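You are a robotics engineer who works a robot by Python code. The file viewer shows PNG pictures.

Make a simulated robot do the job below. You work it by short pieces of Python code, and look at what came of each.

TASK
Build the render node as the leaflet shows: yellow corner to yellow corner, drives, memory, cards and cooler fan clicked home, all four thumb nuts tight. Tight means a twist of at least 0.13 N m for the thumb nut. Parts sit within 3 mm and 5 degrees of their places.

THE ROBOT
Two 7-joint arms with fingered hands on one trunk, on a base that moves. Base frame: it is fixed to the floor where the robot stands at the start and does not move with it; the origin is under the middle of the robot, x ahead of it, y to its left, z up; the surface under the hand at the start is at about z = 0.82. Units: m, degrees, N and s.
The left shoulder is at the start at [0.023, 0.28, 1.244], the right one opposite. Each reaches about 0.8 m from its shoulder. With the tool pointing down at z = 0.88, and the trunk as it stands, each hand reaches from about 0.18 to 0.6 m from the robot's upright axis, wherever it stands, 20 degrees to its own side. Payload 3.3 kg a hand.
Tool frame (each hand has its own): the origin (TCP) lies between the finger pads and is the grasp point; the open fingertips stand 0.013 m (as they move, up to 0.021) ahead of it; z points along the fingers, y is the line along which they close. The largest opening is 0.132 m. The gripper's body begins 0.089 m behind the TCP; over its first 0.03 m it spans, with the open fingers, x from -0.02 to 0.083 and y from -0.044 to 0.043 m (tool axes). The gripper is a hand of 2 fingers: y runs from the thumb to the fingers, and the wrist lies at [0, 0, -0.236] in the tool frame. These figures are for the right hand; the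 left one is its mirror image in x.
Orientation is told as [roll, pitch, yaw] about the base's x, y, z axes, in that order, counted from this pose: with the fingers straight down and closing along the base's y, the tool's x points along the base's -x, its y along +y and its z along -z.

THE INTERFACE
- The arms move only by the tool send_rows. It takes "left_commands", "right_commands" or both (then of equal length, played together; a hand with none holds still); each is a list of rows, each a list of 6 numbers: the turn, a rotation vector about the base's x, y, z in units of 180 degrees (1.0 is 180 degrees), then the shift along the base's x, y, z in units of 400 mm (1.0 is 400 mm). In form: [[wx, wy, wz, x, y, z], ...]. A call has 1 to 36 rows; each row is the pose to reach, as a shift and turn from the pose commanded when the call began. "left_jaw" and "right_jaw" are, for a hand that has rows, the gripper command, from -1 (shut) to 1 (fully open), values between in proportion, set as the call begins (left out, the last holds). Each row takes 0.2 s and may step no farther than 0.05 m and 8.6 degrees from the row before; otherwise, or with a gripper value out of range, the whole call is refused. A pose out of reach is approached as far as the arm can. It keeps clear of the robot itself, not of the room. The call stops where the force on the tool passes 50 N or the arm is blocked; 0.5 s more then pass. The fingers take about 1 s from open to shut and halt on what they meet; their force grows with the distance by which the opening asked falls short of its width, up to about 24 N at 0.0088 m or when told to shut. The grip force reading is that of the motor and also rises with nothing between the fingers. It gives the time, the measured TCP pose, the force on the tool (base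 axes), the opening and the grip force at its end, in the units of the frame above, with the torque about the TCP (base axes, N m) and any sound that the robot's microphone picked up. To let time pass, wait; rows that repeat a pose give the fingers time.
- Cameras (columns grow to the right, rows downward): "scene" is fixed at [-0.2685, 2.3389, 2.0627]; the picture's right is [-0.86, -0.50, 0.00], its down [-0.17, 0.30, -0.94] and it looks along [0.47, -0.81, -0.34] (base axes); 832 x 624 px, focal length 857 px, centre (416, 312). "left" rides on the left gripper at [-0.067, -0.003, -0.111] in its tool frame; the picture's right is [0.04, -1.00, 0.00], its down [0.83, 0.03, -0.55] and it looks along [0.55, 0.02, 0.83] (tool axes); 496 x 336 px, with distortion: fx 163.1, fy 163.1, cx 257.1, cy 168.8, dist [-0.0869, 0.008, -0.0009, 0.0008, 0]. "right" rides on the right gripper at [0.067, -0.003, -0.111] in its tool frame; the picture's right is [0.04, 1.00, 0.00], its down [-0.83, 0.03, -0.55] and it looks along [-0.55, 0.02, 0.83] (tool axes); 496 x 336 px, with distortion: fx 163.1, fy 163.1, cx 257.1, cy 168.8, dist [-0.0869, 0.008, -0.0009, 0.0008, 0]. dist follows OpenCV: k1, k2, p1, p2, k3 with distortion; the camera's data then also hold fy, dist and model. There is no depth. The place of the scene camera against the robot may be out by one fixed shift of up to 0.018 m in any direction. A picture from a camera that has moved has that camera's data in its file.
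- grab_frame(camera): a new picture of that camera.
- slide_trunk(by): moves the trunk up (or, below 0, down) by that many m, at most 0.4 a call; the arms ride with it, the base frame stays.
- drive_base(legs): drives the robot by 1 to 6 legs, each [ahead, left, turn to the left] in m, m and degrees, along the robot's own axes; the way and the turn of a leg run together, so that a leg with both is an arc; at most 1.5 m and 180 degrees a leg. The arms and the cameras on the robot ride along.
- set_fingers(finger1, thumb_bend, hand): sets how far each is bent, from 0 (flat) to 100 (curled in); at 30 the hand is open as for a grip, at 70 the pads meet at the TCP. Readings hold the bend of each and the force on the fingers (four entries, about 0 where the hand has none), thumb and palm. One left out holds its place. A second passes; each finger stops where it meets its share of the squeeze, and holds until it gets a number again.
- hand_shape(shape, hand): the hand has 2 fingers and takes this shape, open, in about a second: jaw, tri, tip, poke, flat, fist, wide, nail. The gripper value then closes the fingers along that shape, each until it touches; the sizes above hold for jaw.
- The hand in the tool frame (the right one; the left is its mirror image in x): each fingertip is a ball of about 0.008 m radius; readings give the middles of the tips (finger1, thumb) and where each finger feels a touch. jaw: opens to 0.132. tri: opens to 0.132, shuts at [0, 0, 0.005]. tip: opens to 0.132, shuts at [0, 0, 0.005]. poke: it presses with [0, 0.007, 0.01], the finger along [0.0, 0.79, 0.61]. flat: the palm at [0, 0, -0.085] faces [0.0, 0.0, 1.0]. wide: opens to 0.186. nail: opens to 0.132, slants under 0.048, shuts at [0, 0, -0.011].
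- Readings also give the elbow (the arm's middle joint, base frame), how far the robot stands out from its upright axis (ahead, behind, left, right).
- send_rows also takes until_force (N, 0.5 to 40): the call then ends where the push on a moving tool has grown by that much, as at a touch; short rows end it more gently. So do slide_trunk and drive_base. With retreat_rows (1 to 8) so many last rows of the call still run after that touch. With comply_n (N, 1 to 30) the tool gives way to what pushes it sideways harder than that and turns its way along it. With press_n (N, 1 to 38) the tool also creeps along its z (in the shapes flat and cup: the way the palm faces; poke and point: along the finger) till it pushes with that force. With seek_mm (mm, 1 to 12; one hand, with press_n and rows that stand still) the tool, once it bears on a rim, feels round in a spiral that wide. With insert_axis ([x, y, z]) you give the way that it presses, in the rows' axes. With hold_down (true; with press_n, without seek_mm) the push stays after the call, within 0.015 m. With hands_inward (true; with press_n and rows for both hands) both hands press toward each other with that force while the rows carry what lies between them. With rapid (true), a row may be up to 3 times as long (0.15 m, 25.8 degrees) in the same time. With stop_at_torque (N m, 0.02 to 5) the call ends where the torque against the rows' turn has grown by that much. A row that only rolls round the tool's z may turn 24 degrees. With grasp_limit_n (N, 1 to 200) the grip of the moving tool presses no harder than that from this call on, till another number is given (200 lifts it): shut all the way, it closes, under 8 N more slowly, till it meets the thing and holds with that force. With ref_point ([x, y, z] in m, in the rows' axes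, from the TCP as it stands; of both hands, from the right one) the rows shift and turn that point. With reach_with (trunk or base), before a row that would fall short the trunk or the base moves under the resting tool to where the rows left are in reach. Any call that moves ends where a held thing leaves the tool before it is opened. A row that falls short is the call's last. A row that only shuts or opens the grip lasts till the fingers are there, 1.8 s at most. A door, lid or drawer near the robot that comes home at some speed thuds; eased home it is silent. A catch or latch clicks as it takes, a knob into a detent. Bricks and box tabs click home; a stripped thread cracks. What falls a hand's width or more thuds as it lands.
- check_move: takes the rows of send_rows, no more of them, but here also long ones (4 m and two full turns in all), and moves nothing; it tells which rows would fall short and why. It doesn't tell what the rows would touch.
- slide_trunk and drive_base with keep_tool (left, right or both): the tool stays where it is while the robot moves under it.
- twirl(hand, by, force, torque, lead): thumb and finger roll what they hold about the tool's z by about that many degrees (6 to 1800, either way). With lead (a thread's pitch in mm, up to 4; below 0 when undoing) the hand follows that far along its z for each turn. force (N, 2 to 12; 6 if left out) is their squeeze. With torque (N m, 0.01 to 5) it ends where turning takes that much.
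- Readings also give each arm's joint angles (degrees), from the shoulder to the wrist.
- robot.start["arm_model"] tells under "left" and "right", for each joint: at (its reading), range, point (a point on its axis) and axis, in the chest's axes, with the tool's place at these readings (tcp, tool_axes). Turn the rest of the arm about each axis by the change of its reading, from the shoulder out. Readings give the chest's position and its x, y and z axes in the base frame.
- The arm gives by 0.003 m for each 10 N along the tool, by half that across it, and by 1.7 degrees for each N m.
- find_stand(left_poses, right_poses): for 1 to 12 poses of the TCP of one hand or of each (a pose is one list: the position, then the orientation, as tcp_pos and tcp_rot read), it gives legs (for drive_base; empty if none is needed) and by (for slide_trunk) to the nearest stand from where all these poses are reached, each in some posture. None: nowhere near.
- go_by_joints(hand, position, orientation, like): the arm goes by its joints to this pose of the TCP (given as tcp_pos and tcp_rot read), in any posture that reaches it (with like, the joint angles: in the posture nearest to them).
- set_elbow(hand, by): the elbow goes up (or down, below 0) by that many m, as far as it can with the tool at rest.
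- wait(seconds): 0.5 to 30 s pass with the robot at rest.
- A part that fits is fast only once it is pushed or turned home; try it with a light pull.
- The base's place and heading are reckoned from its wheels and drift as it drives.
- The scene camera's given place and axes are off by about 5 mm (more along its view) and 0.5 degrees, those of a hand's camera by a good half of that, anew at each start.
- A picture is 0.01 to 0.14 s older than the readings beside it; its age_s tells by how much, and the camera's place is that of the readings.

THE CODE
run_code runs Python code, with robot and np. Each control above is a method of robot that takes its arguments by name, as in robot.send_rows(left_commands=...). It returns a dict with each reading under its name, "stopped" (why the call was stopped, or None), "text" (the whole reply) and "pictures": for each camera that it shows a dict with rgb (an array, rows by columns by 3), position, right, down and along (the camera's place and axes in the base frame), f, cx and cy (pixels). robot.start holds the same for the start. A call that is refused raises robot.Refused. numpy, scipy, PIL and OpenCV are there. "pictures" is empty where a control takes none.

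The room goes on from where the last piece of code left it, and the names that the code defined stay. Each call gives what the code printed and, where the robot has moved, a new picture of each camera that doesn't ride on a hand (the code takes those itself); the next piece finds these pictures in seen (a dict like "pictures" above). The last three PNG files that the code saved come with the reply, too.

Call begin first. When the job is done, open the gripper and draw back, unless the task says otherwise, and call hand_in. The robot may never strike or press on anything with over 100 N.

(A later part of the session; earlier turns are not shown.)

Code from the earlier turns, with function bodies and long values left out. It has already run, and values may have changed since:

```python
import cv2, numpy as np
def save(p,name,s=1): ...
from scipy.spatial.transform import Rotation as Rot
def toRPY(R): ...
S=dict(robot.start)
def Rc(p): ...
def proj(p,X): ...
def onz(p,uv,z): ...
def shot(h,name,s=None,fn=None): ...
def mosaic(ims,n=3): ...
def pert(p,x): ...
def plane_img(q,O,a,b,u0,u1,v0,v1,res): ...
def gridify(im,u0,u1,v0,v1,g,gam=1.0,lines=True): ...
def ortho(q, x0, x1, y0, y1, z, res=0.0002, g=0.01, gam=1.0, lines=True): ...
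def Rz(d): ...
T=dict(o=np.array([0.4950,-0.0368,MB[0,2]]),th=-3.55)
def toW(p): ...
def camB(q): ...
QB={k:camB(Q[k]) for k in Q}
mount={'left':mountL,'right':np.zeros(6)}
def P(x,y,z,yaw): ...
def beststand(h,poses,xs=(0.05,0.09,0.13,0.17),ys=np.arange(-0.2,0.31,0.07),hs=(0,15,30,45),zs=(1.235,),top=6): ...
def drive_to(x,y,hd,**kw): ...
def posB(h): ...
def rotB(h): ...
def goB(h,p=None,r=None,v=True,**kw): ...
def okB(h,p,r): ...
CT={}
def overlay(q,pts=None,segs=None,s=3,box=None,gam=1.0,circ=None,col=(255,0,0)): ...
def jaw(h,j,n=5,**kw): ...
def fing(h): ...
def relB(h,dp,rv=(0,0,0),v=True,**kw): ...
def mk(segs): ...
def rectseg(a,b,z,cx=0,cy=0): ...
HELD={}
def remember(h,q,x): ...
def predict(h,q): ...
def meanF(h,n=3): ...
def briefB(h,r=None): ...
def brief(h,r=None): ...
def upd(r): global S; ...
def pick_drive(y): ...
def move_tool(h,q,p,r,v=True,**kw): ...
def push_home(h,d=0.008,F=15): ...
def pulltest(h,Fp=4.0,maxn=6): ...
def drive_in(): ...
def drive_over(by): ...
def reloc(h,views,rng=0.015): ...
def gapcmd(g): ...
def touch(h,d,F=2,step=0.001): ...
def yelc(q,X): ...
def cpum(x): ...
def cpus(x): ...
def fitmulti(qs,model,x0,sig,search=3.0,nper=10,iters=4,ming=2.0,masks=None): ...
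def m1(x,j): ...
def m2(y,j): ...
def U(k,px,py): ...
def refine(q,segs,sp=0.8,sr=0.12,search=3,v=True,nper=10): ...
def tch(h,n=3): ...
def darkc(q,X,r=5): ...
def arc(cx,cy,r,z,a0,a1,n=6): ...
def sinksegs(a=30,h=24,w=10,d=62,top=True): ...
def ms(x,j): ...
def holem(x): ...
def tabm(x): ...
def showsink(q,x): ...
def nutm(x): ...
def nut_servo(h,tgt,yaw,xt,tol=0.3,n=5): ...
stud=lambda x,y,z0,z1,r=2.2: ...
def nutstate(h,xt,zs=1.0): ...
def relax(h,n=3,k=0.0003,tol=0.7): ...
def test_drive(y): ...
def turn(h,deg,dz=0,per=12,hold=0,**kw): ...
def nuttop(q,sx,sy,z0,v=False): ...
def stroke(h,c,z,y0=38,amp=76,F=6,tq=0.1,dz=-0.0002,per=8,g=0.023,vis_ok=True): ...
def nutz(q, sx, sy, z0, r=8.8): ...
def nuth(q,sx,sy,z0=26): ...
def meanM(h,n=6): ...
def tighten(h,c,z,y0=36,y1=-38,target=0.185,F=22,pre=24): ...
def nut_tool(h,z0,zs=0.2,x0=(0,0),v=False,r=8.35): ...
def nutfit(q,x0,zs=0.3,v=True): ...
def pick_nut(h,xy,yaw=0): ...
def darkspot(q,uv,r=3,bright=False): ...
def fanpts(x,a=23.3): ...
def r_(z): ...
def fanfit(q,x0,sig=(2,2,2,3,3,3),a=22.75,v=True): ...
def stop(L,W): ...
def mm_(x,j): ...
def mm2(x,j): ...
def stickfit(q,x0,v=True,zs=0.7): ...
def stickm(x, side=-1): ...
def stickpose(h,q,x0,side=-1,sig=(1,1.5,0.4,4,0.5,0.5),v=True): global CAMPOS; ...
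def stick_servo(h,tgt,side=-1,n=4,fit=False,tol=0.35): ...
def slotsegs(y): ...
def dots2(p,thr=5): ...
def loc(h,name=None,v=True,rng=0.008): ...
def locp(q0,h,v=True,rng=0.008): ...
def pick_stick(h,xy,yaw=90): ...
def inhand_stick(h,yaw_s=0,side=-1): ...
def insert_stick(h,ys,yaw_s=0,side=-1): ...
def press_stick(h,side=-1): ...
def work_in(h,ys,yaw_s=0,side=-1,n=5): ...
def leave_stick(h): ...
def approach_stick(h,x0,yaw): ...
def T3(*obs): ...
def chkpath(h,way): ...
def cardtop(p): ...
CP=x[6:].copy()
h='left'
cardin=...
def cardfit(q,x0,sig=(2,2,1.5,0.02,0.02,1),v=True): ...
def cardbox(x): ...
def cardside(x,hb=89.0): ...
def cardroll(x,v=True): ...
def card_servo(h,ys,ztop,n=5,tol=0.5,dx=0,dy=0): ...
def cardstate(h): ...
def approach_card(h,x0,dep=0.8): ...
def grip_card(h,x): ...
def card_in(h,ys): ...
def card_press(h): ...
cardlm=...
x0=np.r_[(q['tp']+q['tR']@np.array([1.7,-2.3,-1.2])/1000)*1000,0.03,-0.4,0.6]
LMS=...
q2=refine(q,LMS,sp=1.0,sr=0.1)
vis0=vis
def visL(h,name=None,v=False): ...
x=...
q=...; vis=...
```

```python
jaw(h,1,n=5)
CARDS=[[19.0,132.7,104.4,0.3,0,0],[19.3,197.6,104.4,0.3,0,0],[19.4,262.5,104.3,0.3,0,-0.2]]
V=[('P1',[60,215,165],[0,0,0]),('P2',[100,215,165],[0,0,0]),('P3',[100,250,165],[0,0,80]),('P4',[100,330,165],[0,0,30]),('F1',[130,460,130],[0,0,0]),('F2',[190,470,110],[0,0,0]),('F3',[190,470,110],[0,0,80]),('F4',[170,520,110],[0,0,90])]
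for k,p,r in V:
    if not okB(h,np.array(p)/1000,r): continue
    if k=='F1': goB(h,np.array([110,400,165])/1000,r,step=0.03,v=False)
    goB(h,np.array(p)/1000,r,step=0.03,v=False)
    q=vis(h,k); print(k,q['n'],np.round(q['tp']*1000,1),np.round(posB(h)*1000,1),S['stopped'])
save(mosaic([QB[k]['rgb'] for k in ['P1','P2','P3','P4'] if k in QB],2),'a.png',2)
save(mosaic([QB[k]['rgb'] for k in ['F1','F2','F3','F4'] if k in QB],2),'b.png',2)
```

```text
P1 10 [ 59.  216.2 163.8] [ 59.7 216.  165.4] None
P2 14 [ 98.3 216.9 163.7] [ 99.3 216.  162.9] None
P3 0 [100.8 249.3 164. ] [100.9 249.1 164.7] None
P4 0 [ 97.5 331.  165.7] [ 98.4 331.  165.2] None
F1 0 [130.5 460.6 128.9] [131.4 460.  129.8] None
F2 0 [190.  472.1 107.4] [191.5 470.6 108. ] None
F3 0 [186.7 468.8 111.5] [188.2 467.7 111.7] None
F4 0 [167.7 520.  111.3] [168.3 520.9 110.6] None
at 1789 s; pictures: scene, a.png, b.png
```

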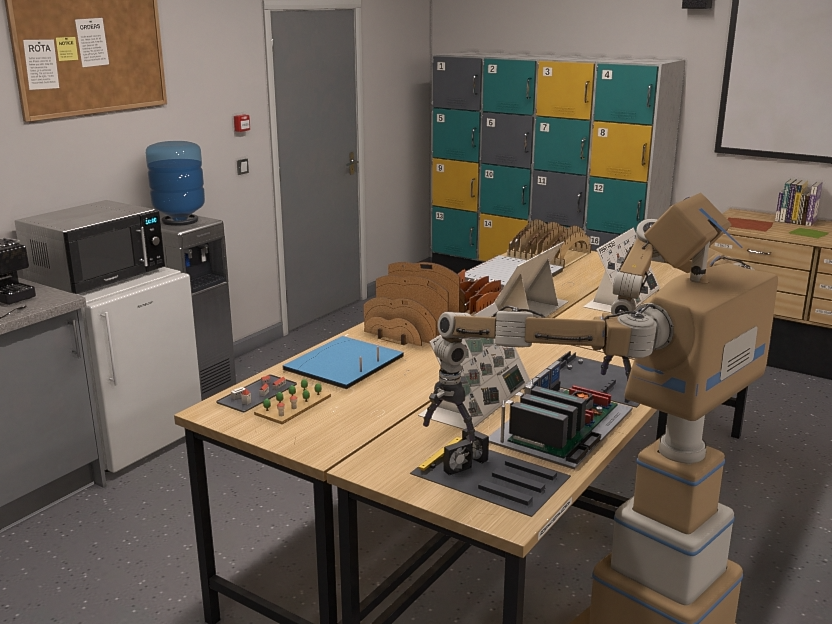

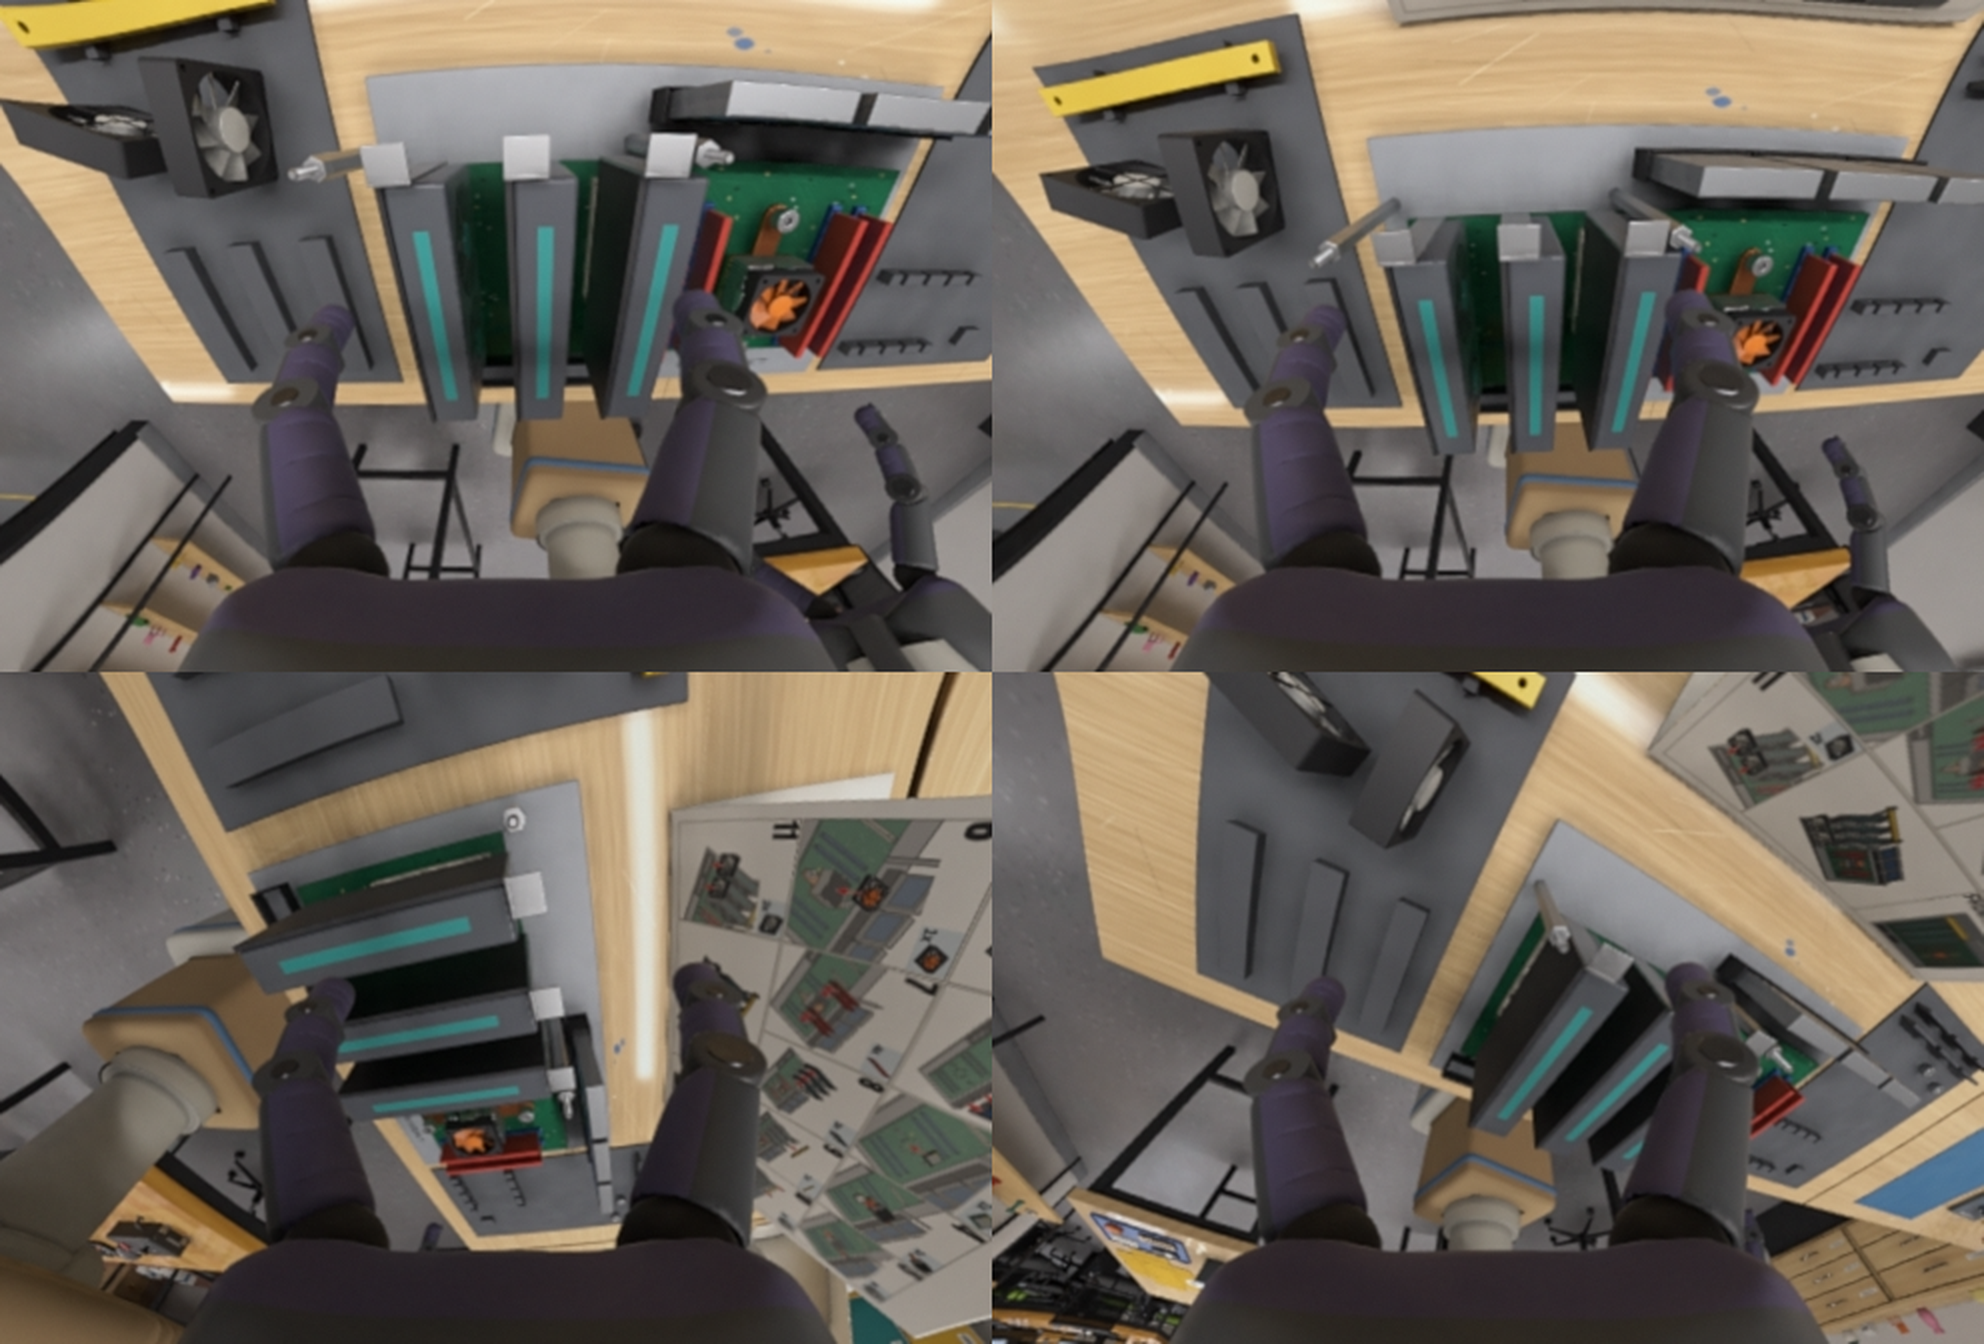

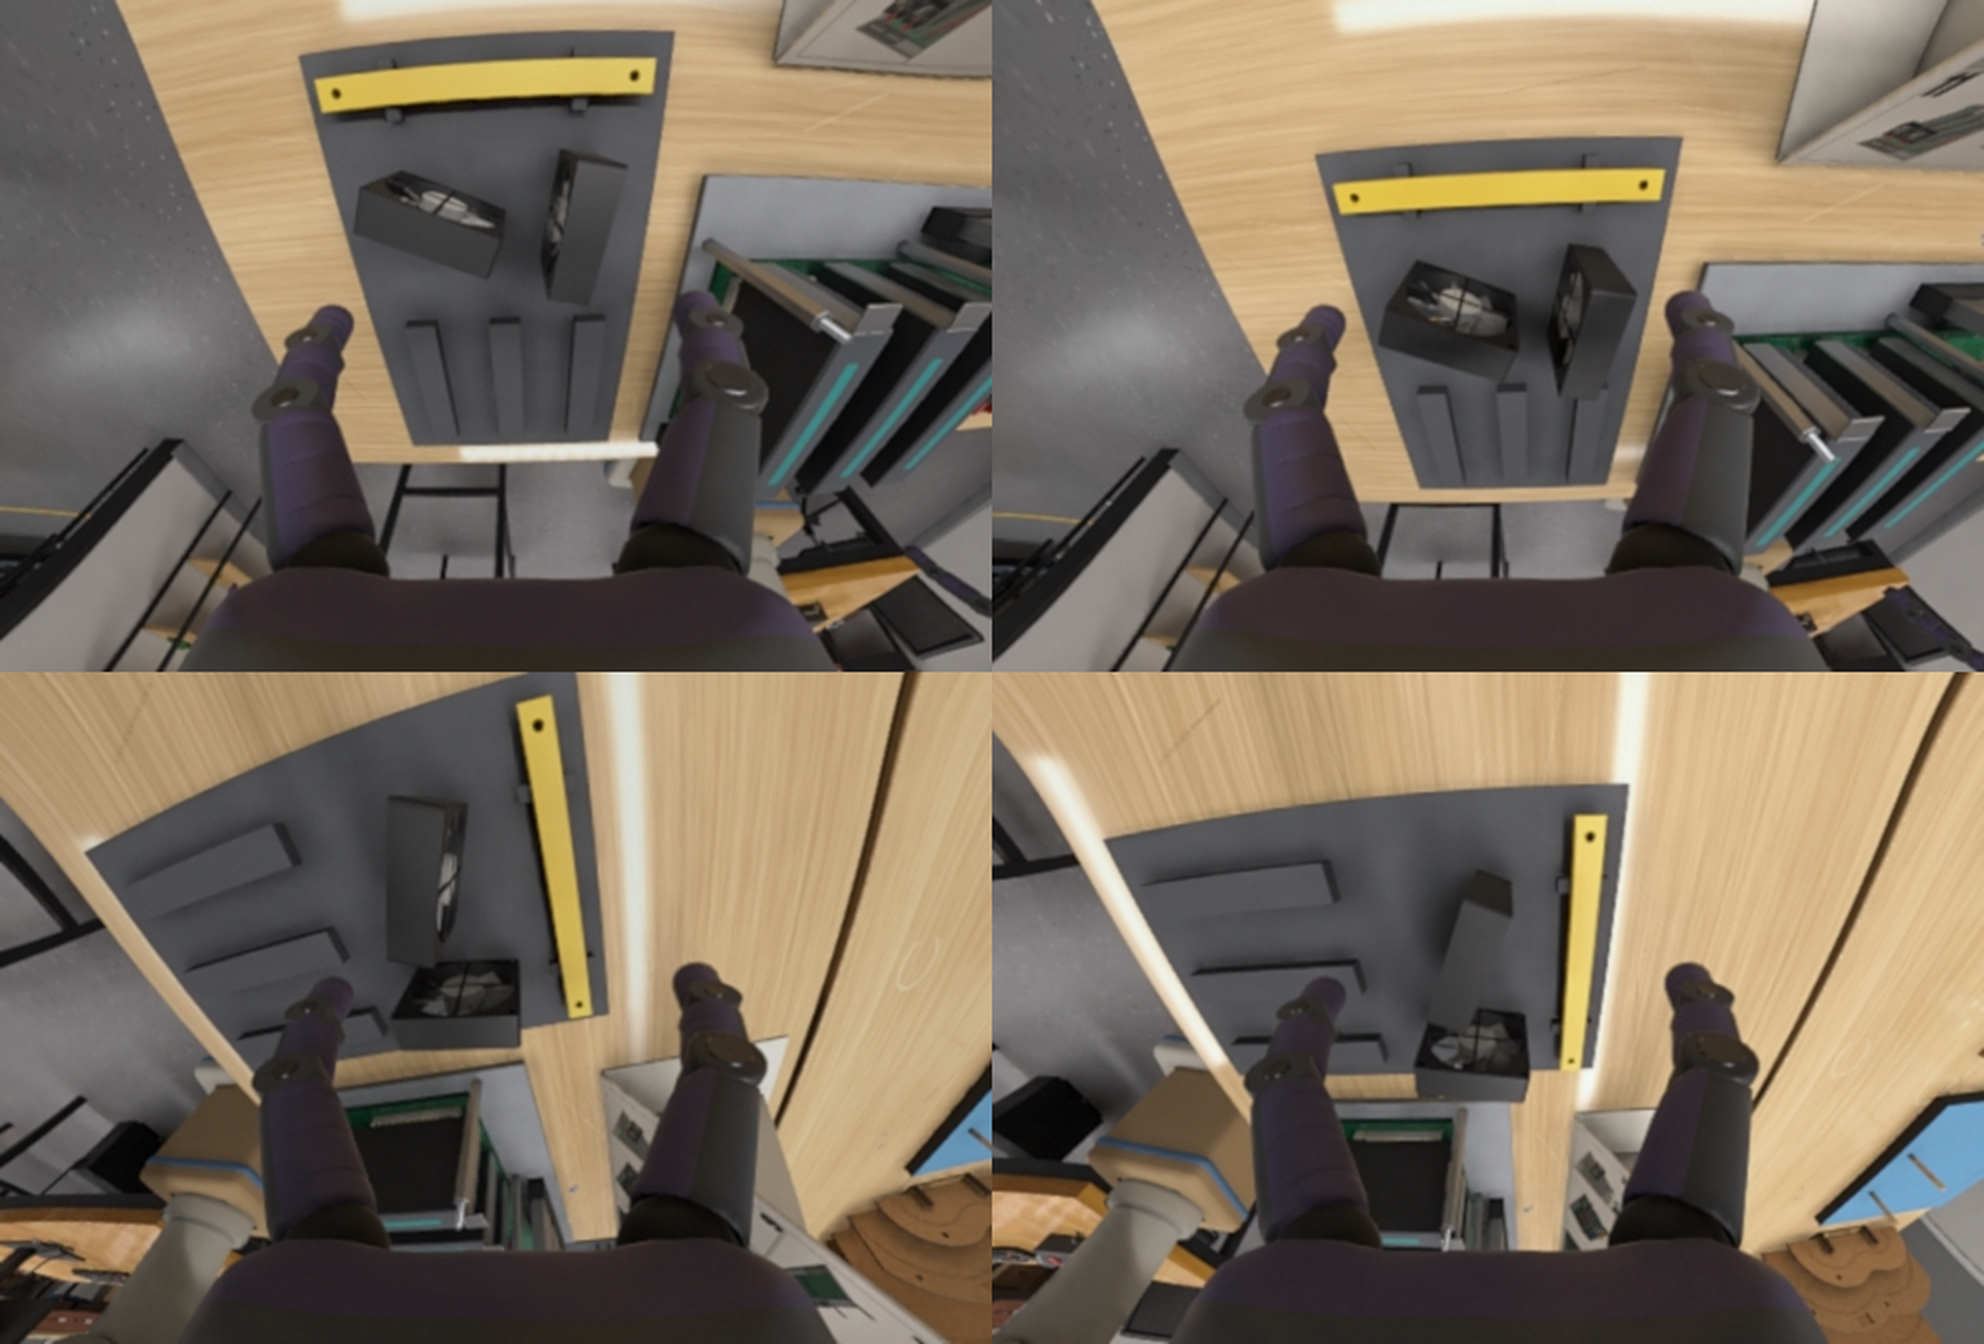

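```python
stripe=mk(rectseg(CP[0],CP[1],0))
# joint refinement of card landmarks from P1,P2 (dots) 
for i in range(3):
    CARDS[i]=list(fitmulti([QB['P1'],QB['P2']],lambda x,j:cardlm(x),CARDS[i],[0.5,0.5,0.3,0.02,0.3,0.3],nper=8,search=2.5))
LM3=sum([cardlm(c) for c in CARDS],[])
for k in ['P1','P2','P3','P4']:
    q2=refine(QB[k],LM3,sp=0.9,sr=0.1); q2['n']=QB[k]['n']; QB[k+'r']=q2
print('post2 top',T3(('P1r',(294,175),2),('P2r',(1316-992,264),2),('P3r',(513,820-672),2),('P4r',(1563-992,946-672),2)))
print('post1 top',T3(('P1r',(728,158),2),('P2r',(1697-992,249),2),('P3r',(568,1114-672),2),('P4r',(1783-992,1068-672),2)))
Fq=[QB[k] for k in ['F1','F2','F3','F4']]
def barm(x,j=0):
    o=np.zeros(3) if j==0 or len(x)<8 else x[6+3*(j-1):9+3*(j-1)]
    return mk(rectseg(x[4],x[5],0))([x[0]+o[0],x[1]+o[1],x[2]+o[2],0,0,x[3]])
xb=fitmulti(Fq,barm,[222.5,474.5,3,0,9.5,101]+[0]*9,[2,2,2,1,1,2]+[0.7]*9,search=3.5,nper=8)
for k,uv in [('F1',[(634,75),(336,93)]),('F2',[(1643-992,185),(1355-992,198)]),('F3',[(579,1005-672),(538,725-672)]),('F4',[(1571-992,1061-672),(1590-992,837-672)])]:
    print(k,[np.round(onz(QB[k],darkspot(QB[k],(np.array(u)+0.5)/2-0.5),xb[2]/1000)*1000,1) for u in uv])
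print('fanA top',[T3(*o) for o in [(('F1',(577,159),2),('F2',(1594-992,288),2),('F3',(519,1018-672),2)),(('F1',(627,165),2),('F2',(1635-992,293),2),('F3',(519,1048-672),2)),(('F1',(589,304),2),('F2',(1594-992,398),2),('F3',(398,1046-672),2)),(('F1',(550,299),2),('F2',(1561-992,395),2),('F3',(393,1015-672),2))]])
print('fanB top',[T3(*o) for o in [(('F1',(360,189),2),('F2',(1383-992,315),2),('F3',(441,803-672),2)),(('F1',(500,238),2),('F2',(1515-992,352),2),('F3',(437,960-672),2)),(('F1',(487,277),2),('F2',(1503-992,380),2),('F3',(388,960-672),2)),(('F1',(355,233),2),('F2',(1380-992,345),2),('F3',(389,796-672),2))]])
```

```text
fit n [64, 63] rms px 0.2 x [ 18.98 132.87 104.38   0.3    0.01  -0.11] sd [0.08 0.11 0.17 0.02 0.11 0.08]
fit n [64, 64] rms px 0.31 x [ 18.85 197.96 104.17   0.3    0.07   0.27] sd [0.09 0.09 0.19 0.02 0.13 0.06]
fit n [63, 62] rms px 0.29 x [ 18.65 263.36 104.01   0.3    0.17   0.32] sd [0.09 0.11 0.2  0.02 0.13 0.08]
fit n 240 / 240 rms px 0.23 x [-0.17  0.11 -0.25 -0.01 -0.02 -0.01] sd [0.23 0.19 0.09 0.05 0.06 0.04]
fit n 237 / 240 rms px 0.2 x [ 0.27  0.2   0.11  0.07 -0.   -0.02] sd [0.22 0.19 0.11 0.05 0.06 0.04]
fit n 234 / 240 rms px 0.29 x [-2.46 -0.79 -2.8  -0.07  0.38 -0.04] sd [0.29 0.28 0.2  0.07 0.08 0.04]
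fit n 189 / 240 rms px 0.3 x [-3.24 -0.85  1.   -0.19  0.41  0.2 ] sd [0.35 0.4  0.39 0.1  0.09 0.05]
post2 top (array([112.8, 308. , 125.7]), array([0.4, 1.2, 0.9, 0.4]))
post1 top (array([112.1, 122.6, 124.6]), array([1.2, 0.7, 1. , 1.7]))
fit n [32, 32, 31, 32] rms px 0.12 x [223.41 474.65   3.95   0.02   9.21 102.38   0.09   0.42   0.08  -1.25   0.09  -1.1   -1.05  -0.44  -0.89] sd [0.15 0.12 1.05 0.05 0.06 0.46 0.29 0.15 0.3  0.14 0.35 0.36 0.2  0.57 0.42]
F1 [array([223.5, 384.3,   3.9]), array([223.6, 564.9,   3.9])]
F2 [array([223.6, 384.7,   3.9]), array([223.3, 565.3,   3.9])]
F3 [array([222.1, 384.7,   3.9]), array([222.1, 565. ,   3.9])]
F4 [array([222.2, 383.9,   3.9]), array([222.3, 564.7,   3.9])]
fanA top [(array([182.5, 425.8,  66.4]), array([1. , 1.1, 0.9])), (array([178.2, 402. ,  64.5]), array([1. , 1.2, 1.3])), (array([ 98.2, 413.7,  57.7]), array([1. , 0.4, 0.8])), (array([104.5, 437.7,  59.2]), array([0.1, 0.7, 0.7]))]
fanB top [(array([172.8, 537.2,  65.4]), array([1.9, 1.1, 1.3])), (array([144., 467.,  62.]), array([0.9, 1.5, 2. ])), (array([121. , 474.9,  62.9]), array([0.7, 0.1, 0.9])), (array([151.2, 545.8,  63.3]), array([0.3, 0.5, 0.7]))]
at 1789 s; pictures: none, as the robot has not moved
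```

```python
def postm(x,y,zs=109.8,zt=125,r=2.0,R=5.3): return mk(arc(x,y,r,zt,0,360,10)+arc(x,y,R,zs,0,360,12))([0]*6)
rows=[]
for (px,py) in [(112.8,305.3),(112.6,125.0)]:
    ims=[]
    for k in ['P1r','P2r','P3r','P4r','L16','L10']:
        c=proj(QB[k],np.array([px,py,117])/1000)[0]
        ims.append(np.vstack([overlay(QB[k],s=8,box=(int(c[0])-20,int(c[1])-16,40,32),gam=0.9),overlay(QB[k],segs=postm(px,py),s=8,box=(int(c[0])-20,int(c[1])-16,40,32),gam=0.9)]))
    rows.append(np.hstack(ims))
save(np.vstack(rows),'a.png')
save(np.hstack([overlay(QB['P3r'],segs=LM3,s=3,box=(100,60,220,200)),overlay(QB['P4r'],segs=LM3,s=3,box=(220,100,220,200))]),'b.png')
```

```text
at 1789 s; pictures: a.png, b.png
```

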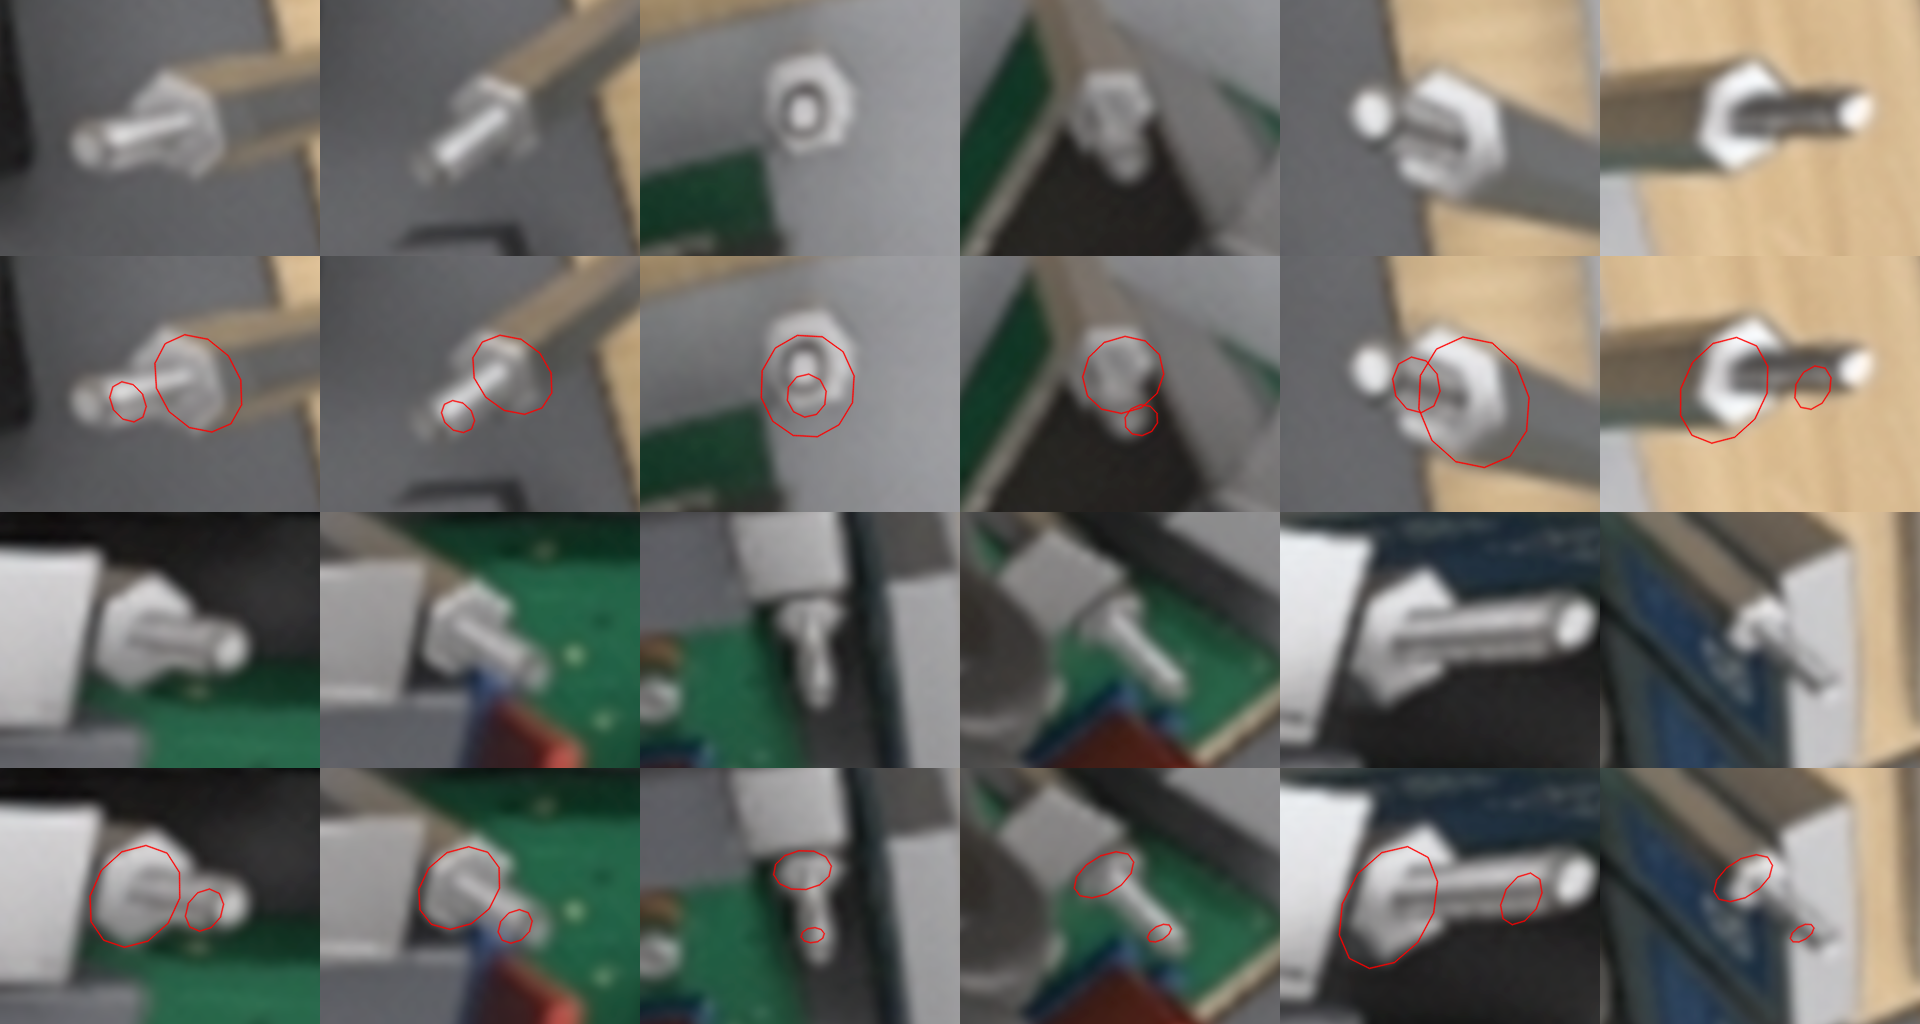

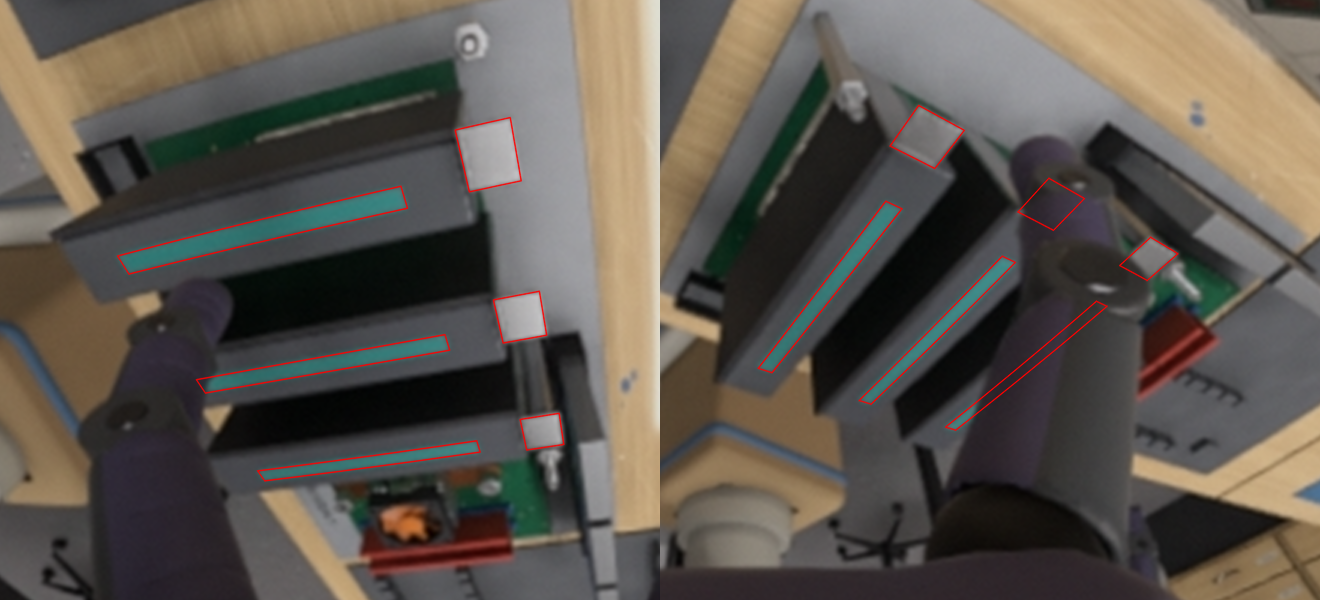

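```python
def tile(k,pxy,uv):
    c=proj(QB[k],np.array([pxy[0],pxy[1],117])/1000)[0]
    return (k,(int(c[0])-20+(uv[0]+0.5)/8-0.5,int(c[1])-16+(uv[1]+0.5)/8-0.5),1)
p2=(112.8,305.3); p1=(112.6,125.0)
print('post2 tip',T3(*[tile(k,p2,u) for k,u in [('P1r',(92,147)),('P2r',(108,170)),('L16',(92,114)),('L10',(257,110))]]))
print('post2 tip+P3',T3(*[tile(k,p2,u) for k,u in [('P1r',(92,147)),('P2r',(108,170)),('L16',(92,114)),('L10',(257,110)),('P3r',(163,114))]]))
print('post2 sh',T3(*[tile(k,p2,u) for k,u in [('P1r',(180,122)),('P2r',(177,112)),('L16',(170,135)),('L10',(145,114))]]))
print('post1 tip',T3(*[tile(k,p1,u) for k,u in [('P1r',(230,140)),('P2r',(213,160)),('L16',(298,108)),('L10',(228,173))]]))
print('post1 sh',T3(*[tile(k,p1,u) for k,u in [('P1r',(143,120)),('P2r',(147,113)),('L16',(123,125)),('L10',(157,110))]]))
# bar side
ims=[]
for k,xx in [('L6',0.2138),('F1',0.2143),('P2',0.2138)]:
    im=plane_img(QB[k],np.array([xx,0,0]),np.array([0,1.,0]),np.array([0,0,1.]),0.59,0.36,0.015,-0.025,0.00018)
    ims.append(gridify(im,0.59,0.36,0.015,-0.025,0.01,gam=0.6,lines=False))
ims.append(np.rot90(ortho(QB['F2'],0.20,0.24,0.36,0.59,0.0039,res=0.00018,g=0.01,gam=0.8,lines=False),0))
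print([i.shape for i in ims])
save(np.vstack([i[:,:1277] for i in ims]),'a.png')
```

```text
post2 tip (array([113.6, 306.5, 130.2]), array([0.6, 0.4, 0.7, 0.8]))
post2 tip+P3 (array([113.5, 306.9, 129.9]), array([0.7, 0.5, 0.2, 1.2, 1.4]))
post2 sh (array([114.1, 306.5, 111.4]), array([0.5, 0.4, 0.6, 0.7]))
post1 tip (array([113.9, 125.3, 129.6]), array([0.9, 0.1, 1. , 0.6]))
post1 sh (array([113.9, 125.1, 111.4]), array([0.4, 0.2, 0.2, 0.3]))
[(222, 1278, 3), (222, 1278, 3), (222, 1278, 3), (222, 1278, 3)]
at 1789 s; pictures: a.png
```

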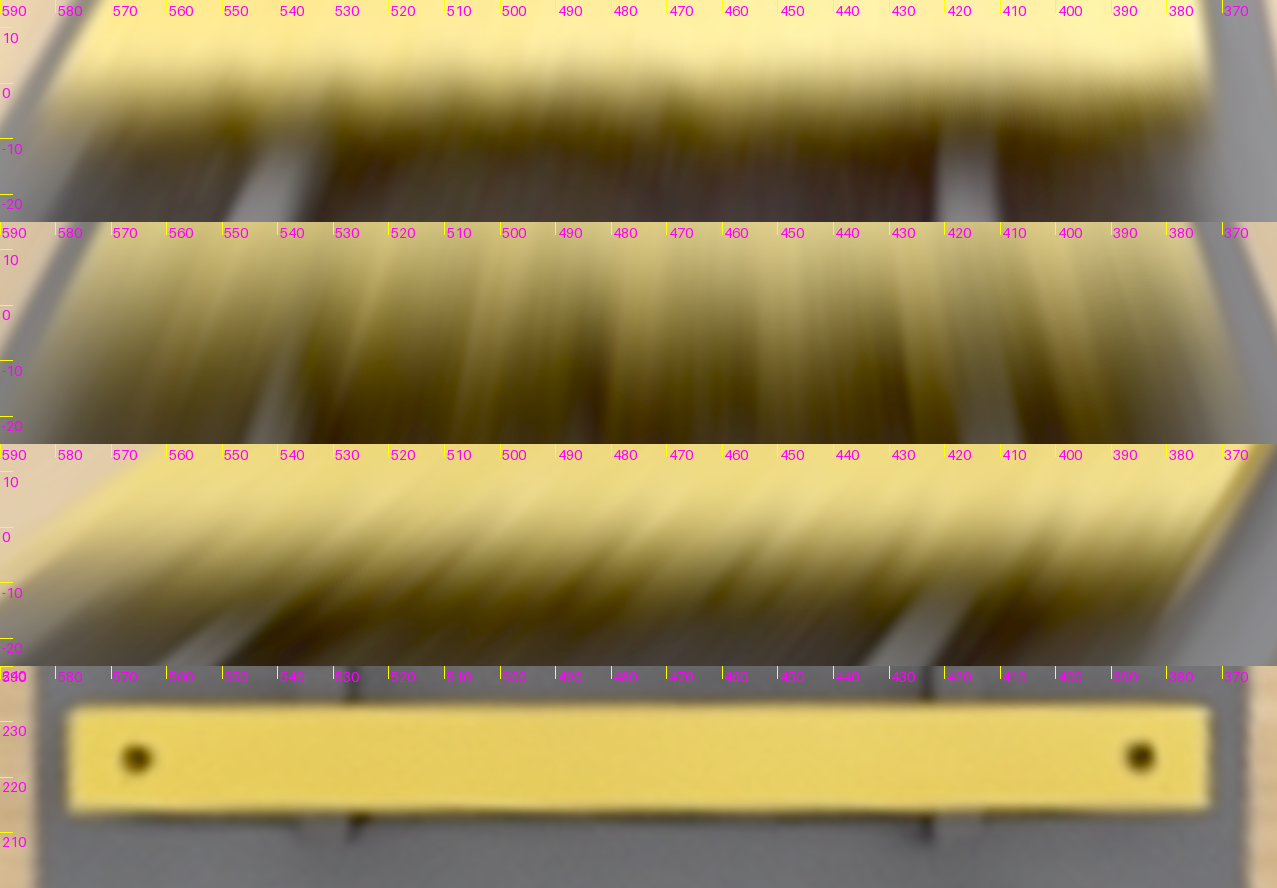

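```python
def fantop(x,a=40,b=12.5): return mk(rectseg(b,a,0))([x[0],x[1],x[2],0,0,x[3]])   # local x = airflow axis
def ff(x,j,a=None):
    o=np.zeros(3) if j==0 else xb[6+3*(j-1):9+3*(j-1)]
    return fantop(np.r_[x[:3]+o,x[3]],x[4],x[5])
FA=fitmulti(Fq,ff,[140.8,419.8,63.5,81,40,12.5],[2,2,2,2,1,1],search=3.5,nper=8,ming=1.0)
FB=fitmulti(Fq,ff,[147.2,506.2,63.5,-22,40,12.5],[2,2,2,2,1,1],search=3.5,nper=8,ming=1.0)
ims=[]
for j,q in enumerate(Fq):
    c=proj(q,np.array([145,465,50])/1000)[0]
    ims.append(overlay(q,segs=ff(FA,j)+ff(FB,j),s=4,box=(int(c[0])-80,int(c[1])-75,160,150),gam=0.5))
save(mosaic(ims,2),'a.png')
print(posB(h),toRPY(rotB(h)))
chkpath(h,[([223,474.7,100],0),([223,474.7,5],0),([223,474.7,150],0),([130,400,165],0),([114,216,160],0),([114,216,118],0)])
```

```text
fit n [23, 27, 30, 28] rms px 0.37 x [142.97 420.5   66.17  79.99  38.58  12.37] sd [0.12 0.13 0.22 0.18 0.09 0.07]
fit n [30, 28, 28, 31] rms px 0.37 x [148.06 505.18  65.74 -23.13  38.51  12.75] sd [0.12 0.07 0.2  0.19 0.08 0.09]
[0.1683 0.5209 0.1106] [-0.1    0.1   89.971]
15 left hand would fall short: row 2, 3, 4, 5, 6 (row 2: joint 3 at its end (1 is at the shoulder); short by 0.005 m and 0.0 degrees; another posture of the arm reaches the last pose; with reach_with the robot looks for a place from which the rows are in reach)
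left fingertips at the last pose, as now bent (base frame): [[0.551, 0.
at 1789 s; pictures: scene, a.png
```

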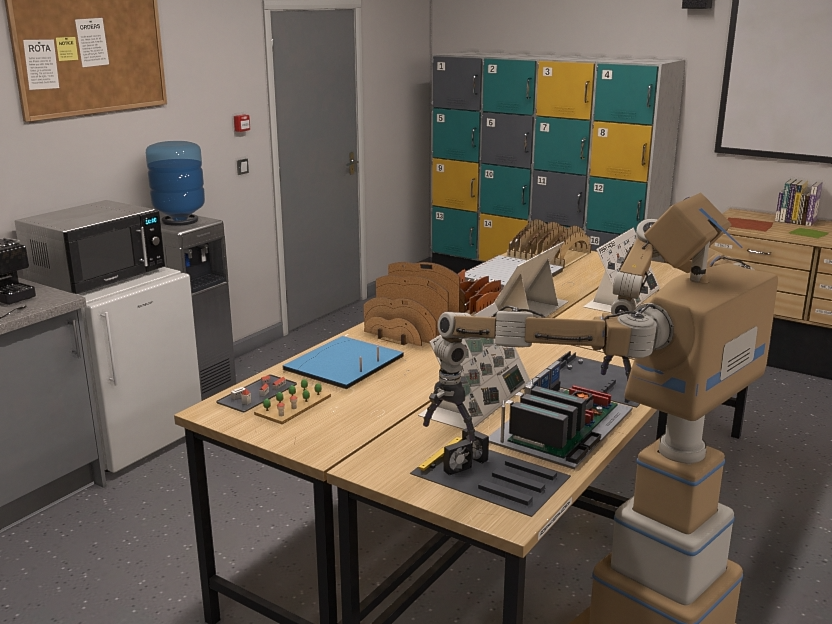

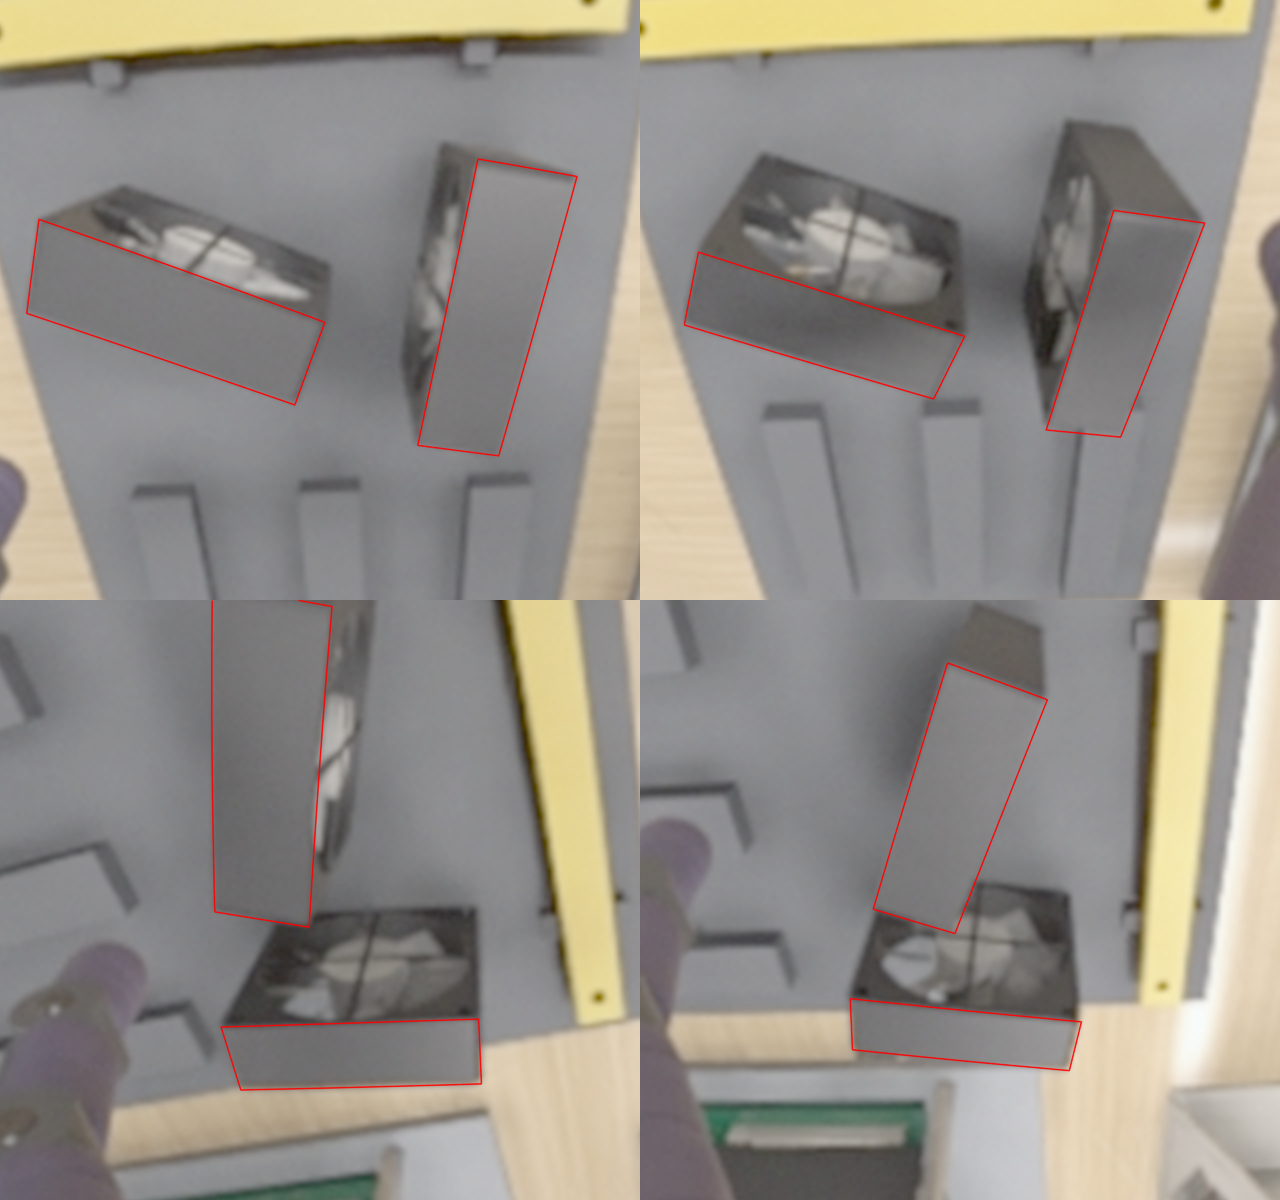

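```python
poses=[P(0.223,0.4747,0.005,90),P(0.223,0.4747,0.10,90),P(0.15,0.43,0.165,90),P(0.114,0.216,0.118,90),P(0.114,0.216,0.16,90)]
beststand('left',poses,xs=(0.12,0.15,0.18),ys=np.arange(0.06,0.36,0.04),hs=(-45,-35,-25,-15),zs=(1.25,1.29),top=10)
print(S['chest position'],S['stands out'],S['trunk travel left (down, up)'])
```

```text
16.8 (0.18, 0.14, -15, 1.29) [17, 19, 17, 22, 22]
16.7 (0.18, 0.22, -25, 1.29) [26, 19, 17, 21, 22]
16.6 (0.15, 0.22, -25, 1.29) [24, 19, 17, 20, 21]
16.6 (0.18, 0.3, -35, 1.29) [26, 19, 17, 21, 21]
16.2 (0.15, 0.3, -35, 1.29) [26, 19, 16, 20, 21]
15.9 (0.12, 0.3, -35, 1.29) [25, 18, 16, 19, 19]
15.3 (0.18, 0.1, -15, 1.29) [15, 18, 15, 23, 23]
15.0 (0.18, 0.14, -15, 1.25) [23, 16, 15, 22, 22]
15.0 (0.18, 0.22, -25, 1.25) [23, 16, 15, 22, 21]
14.9 (0.18, 0.3, -35, 1.25) [23, 16, 15, 21, 21]
[0.143, 0.1172, 1.2981] [0.54, 0.296, 0.572, 0.34] [-0.577, 0.183]
at 1789 s; pictures: none, as the robot has not moved
```

```python
goB('right',np.array([-130,-120,250])/1000,[0,0,10],step=0.03)
goB(h,np.array([120,480,130])/1000,[0,0,70],step=0.03)
goB(h,np.array([20,380,220])/1000,[0,0,30],step=0.03)
drive_to(0.15,0.22,-25)
print(posB('left'),posB('right'))
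def reloc2(h,views,segs):
    # re-register T from edge landmarks
    ds=[]
    for p_,r_ in views:
        goB(h,np.array(p_)/1000,r_,v=False,step=0.03); q0=camB(pert(shot(h,'_'),mount[h])); R=Rc(q0).T@Rc(CT[h]); tp0=q0['position']-R@CT[h]['position']
        q0['hand']=h
        q=refine(q0,segs,sp=4,sr=0.3,search=6,v=False); q=refine(q,segs,sp=2,sr=0.2,search=2.5)
        dR=Rot.from_matrix(q['tR']@R.T).as_rotvec(degrees=True); print('  d',np.round((q['tp']-tp0)*1000,2),np.round(dR,2)); ds.append((q['tp'],tp0,dR))
    dth=np.mean([d[2][2] for d in ds])
    th=T['th']-dth; o=np.mean([toW(d[1])-Rz(th)@d[0] for d in ds],0)
    print('T change',np.round((o-T['o'])*1000,1),round(-dth,2)); T['o']=o; T['th']=th
    return q
goB(h,np.array([50,215,190])/1000,[0,0,0],step=0.03)
q=vis(h); print(q['n']); save(overlay(q,segs=LM3,s=2),'a.png')
```

```text
r t 1791.0 B [-129.1 -122.5  250.6] [0.1 0.  9.9] F [-0.2 -0.8  0.1] M [0.01 0.02 0.01] gap 0.1311 gf 0.1  
l t 1792.8 B [120.7 481.7 129.1] [ 0.1  0.2 69.6] F [-0.2  0.1 -0.1] M [-0.01 -0.04  0.02] gap 0.1312 gf 0.1  
l t 1794.6 B [ 20.  381.1 219.7] [ 0.2 -0.3 30. ] F [ 0.5  0.4 -0.3] M [ 0.03 -0.01  0.  ] gap 0.1312 gf 0.0  
drive None [0.1444, 0.2191, -24.6] [0.1517, 0.2154, 1.2948]
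[0.0592 0.4096 0.2197] [-0.1764 -0.0596  0.2502]
l t 1799.0 B [ 51.6 219.2 189.1] [-0.1  0.  -0. ] F [0.6 0.7 0. ] M [-0.03  0.01  0.  ] gap 0.1312 gf 0.1  
12
at 1799 s; pictures: scene, a.png
```

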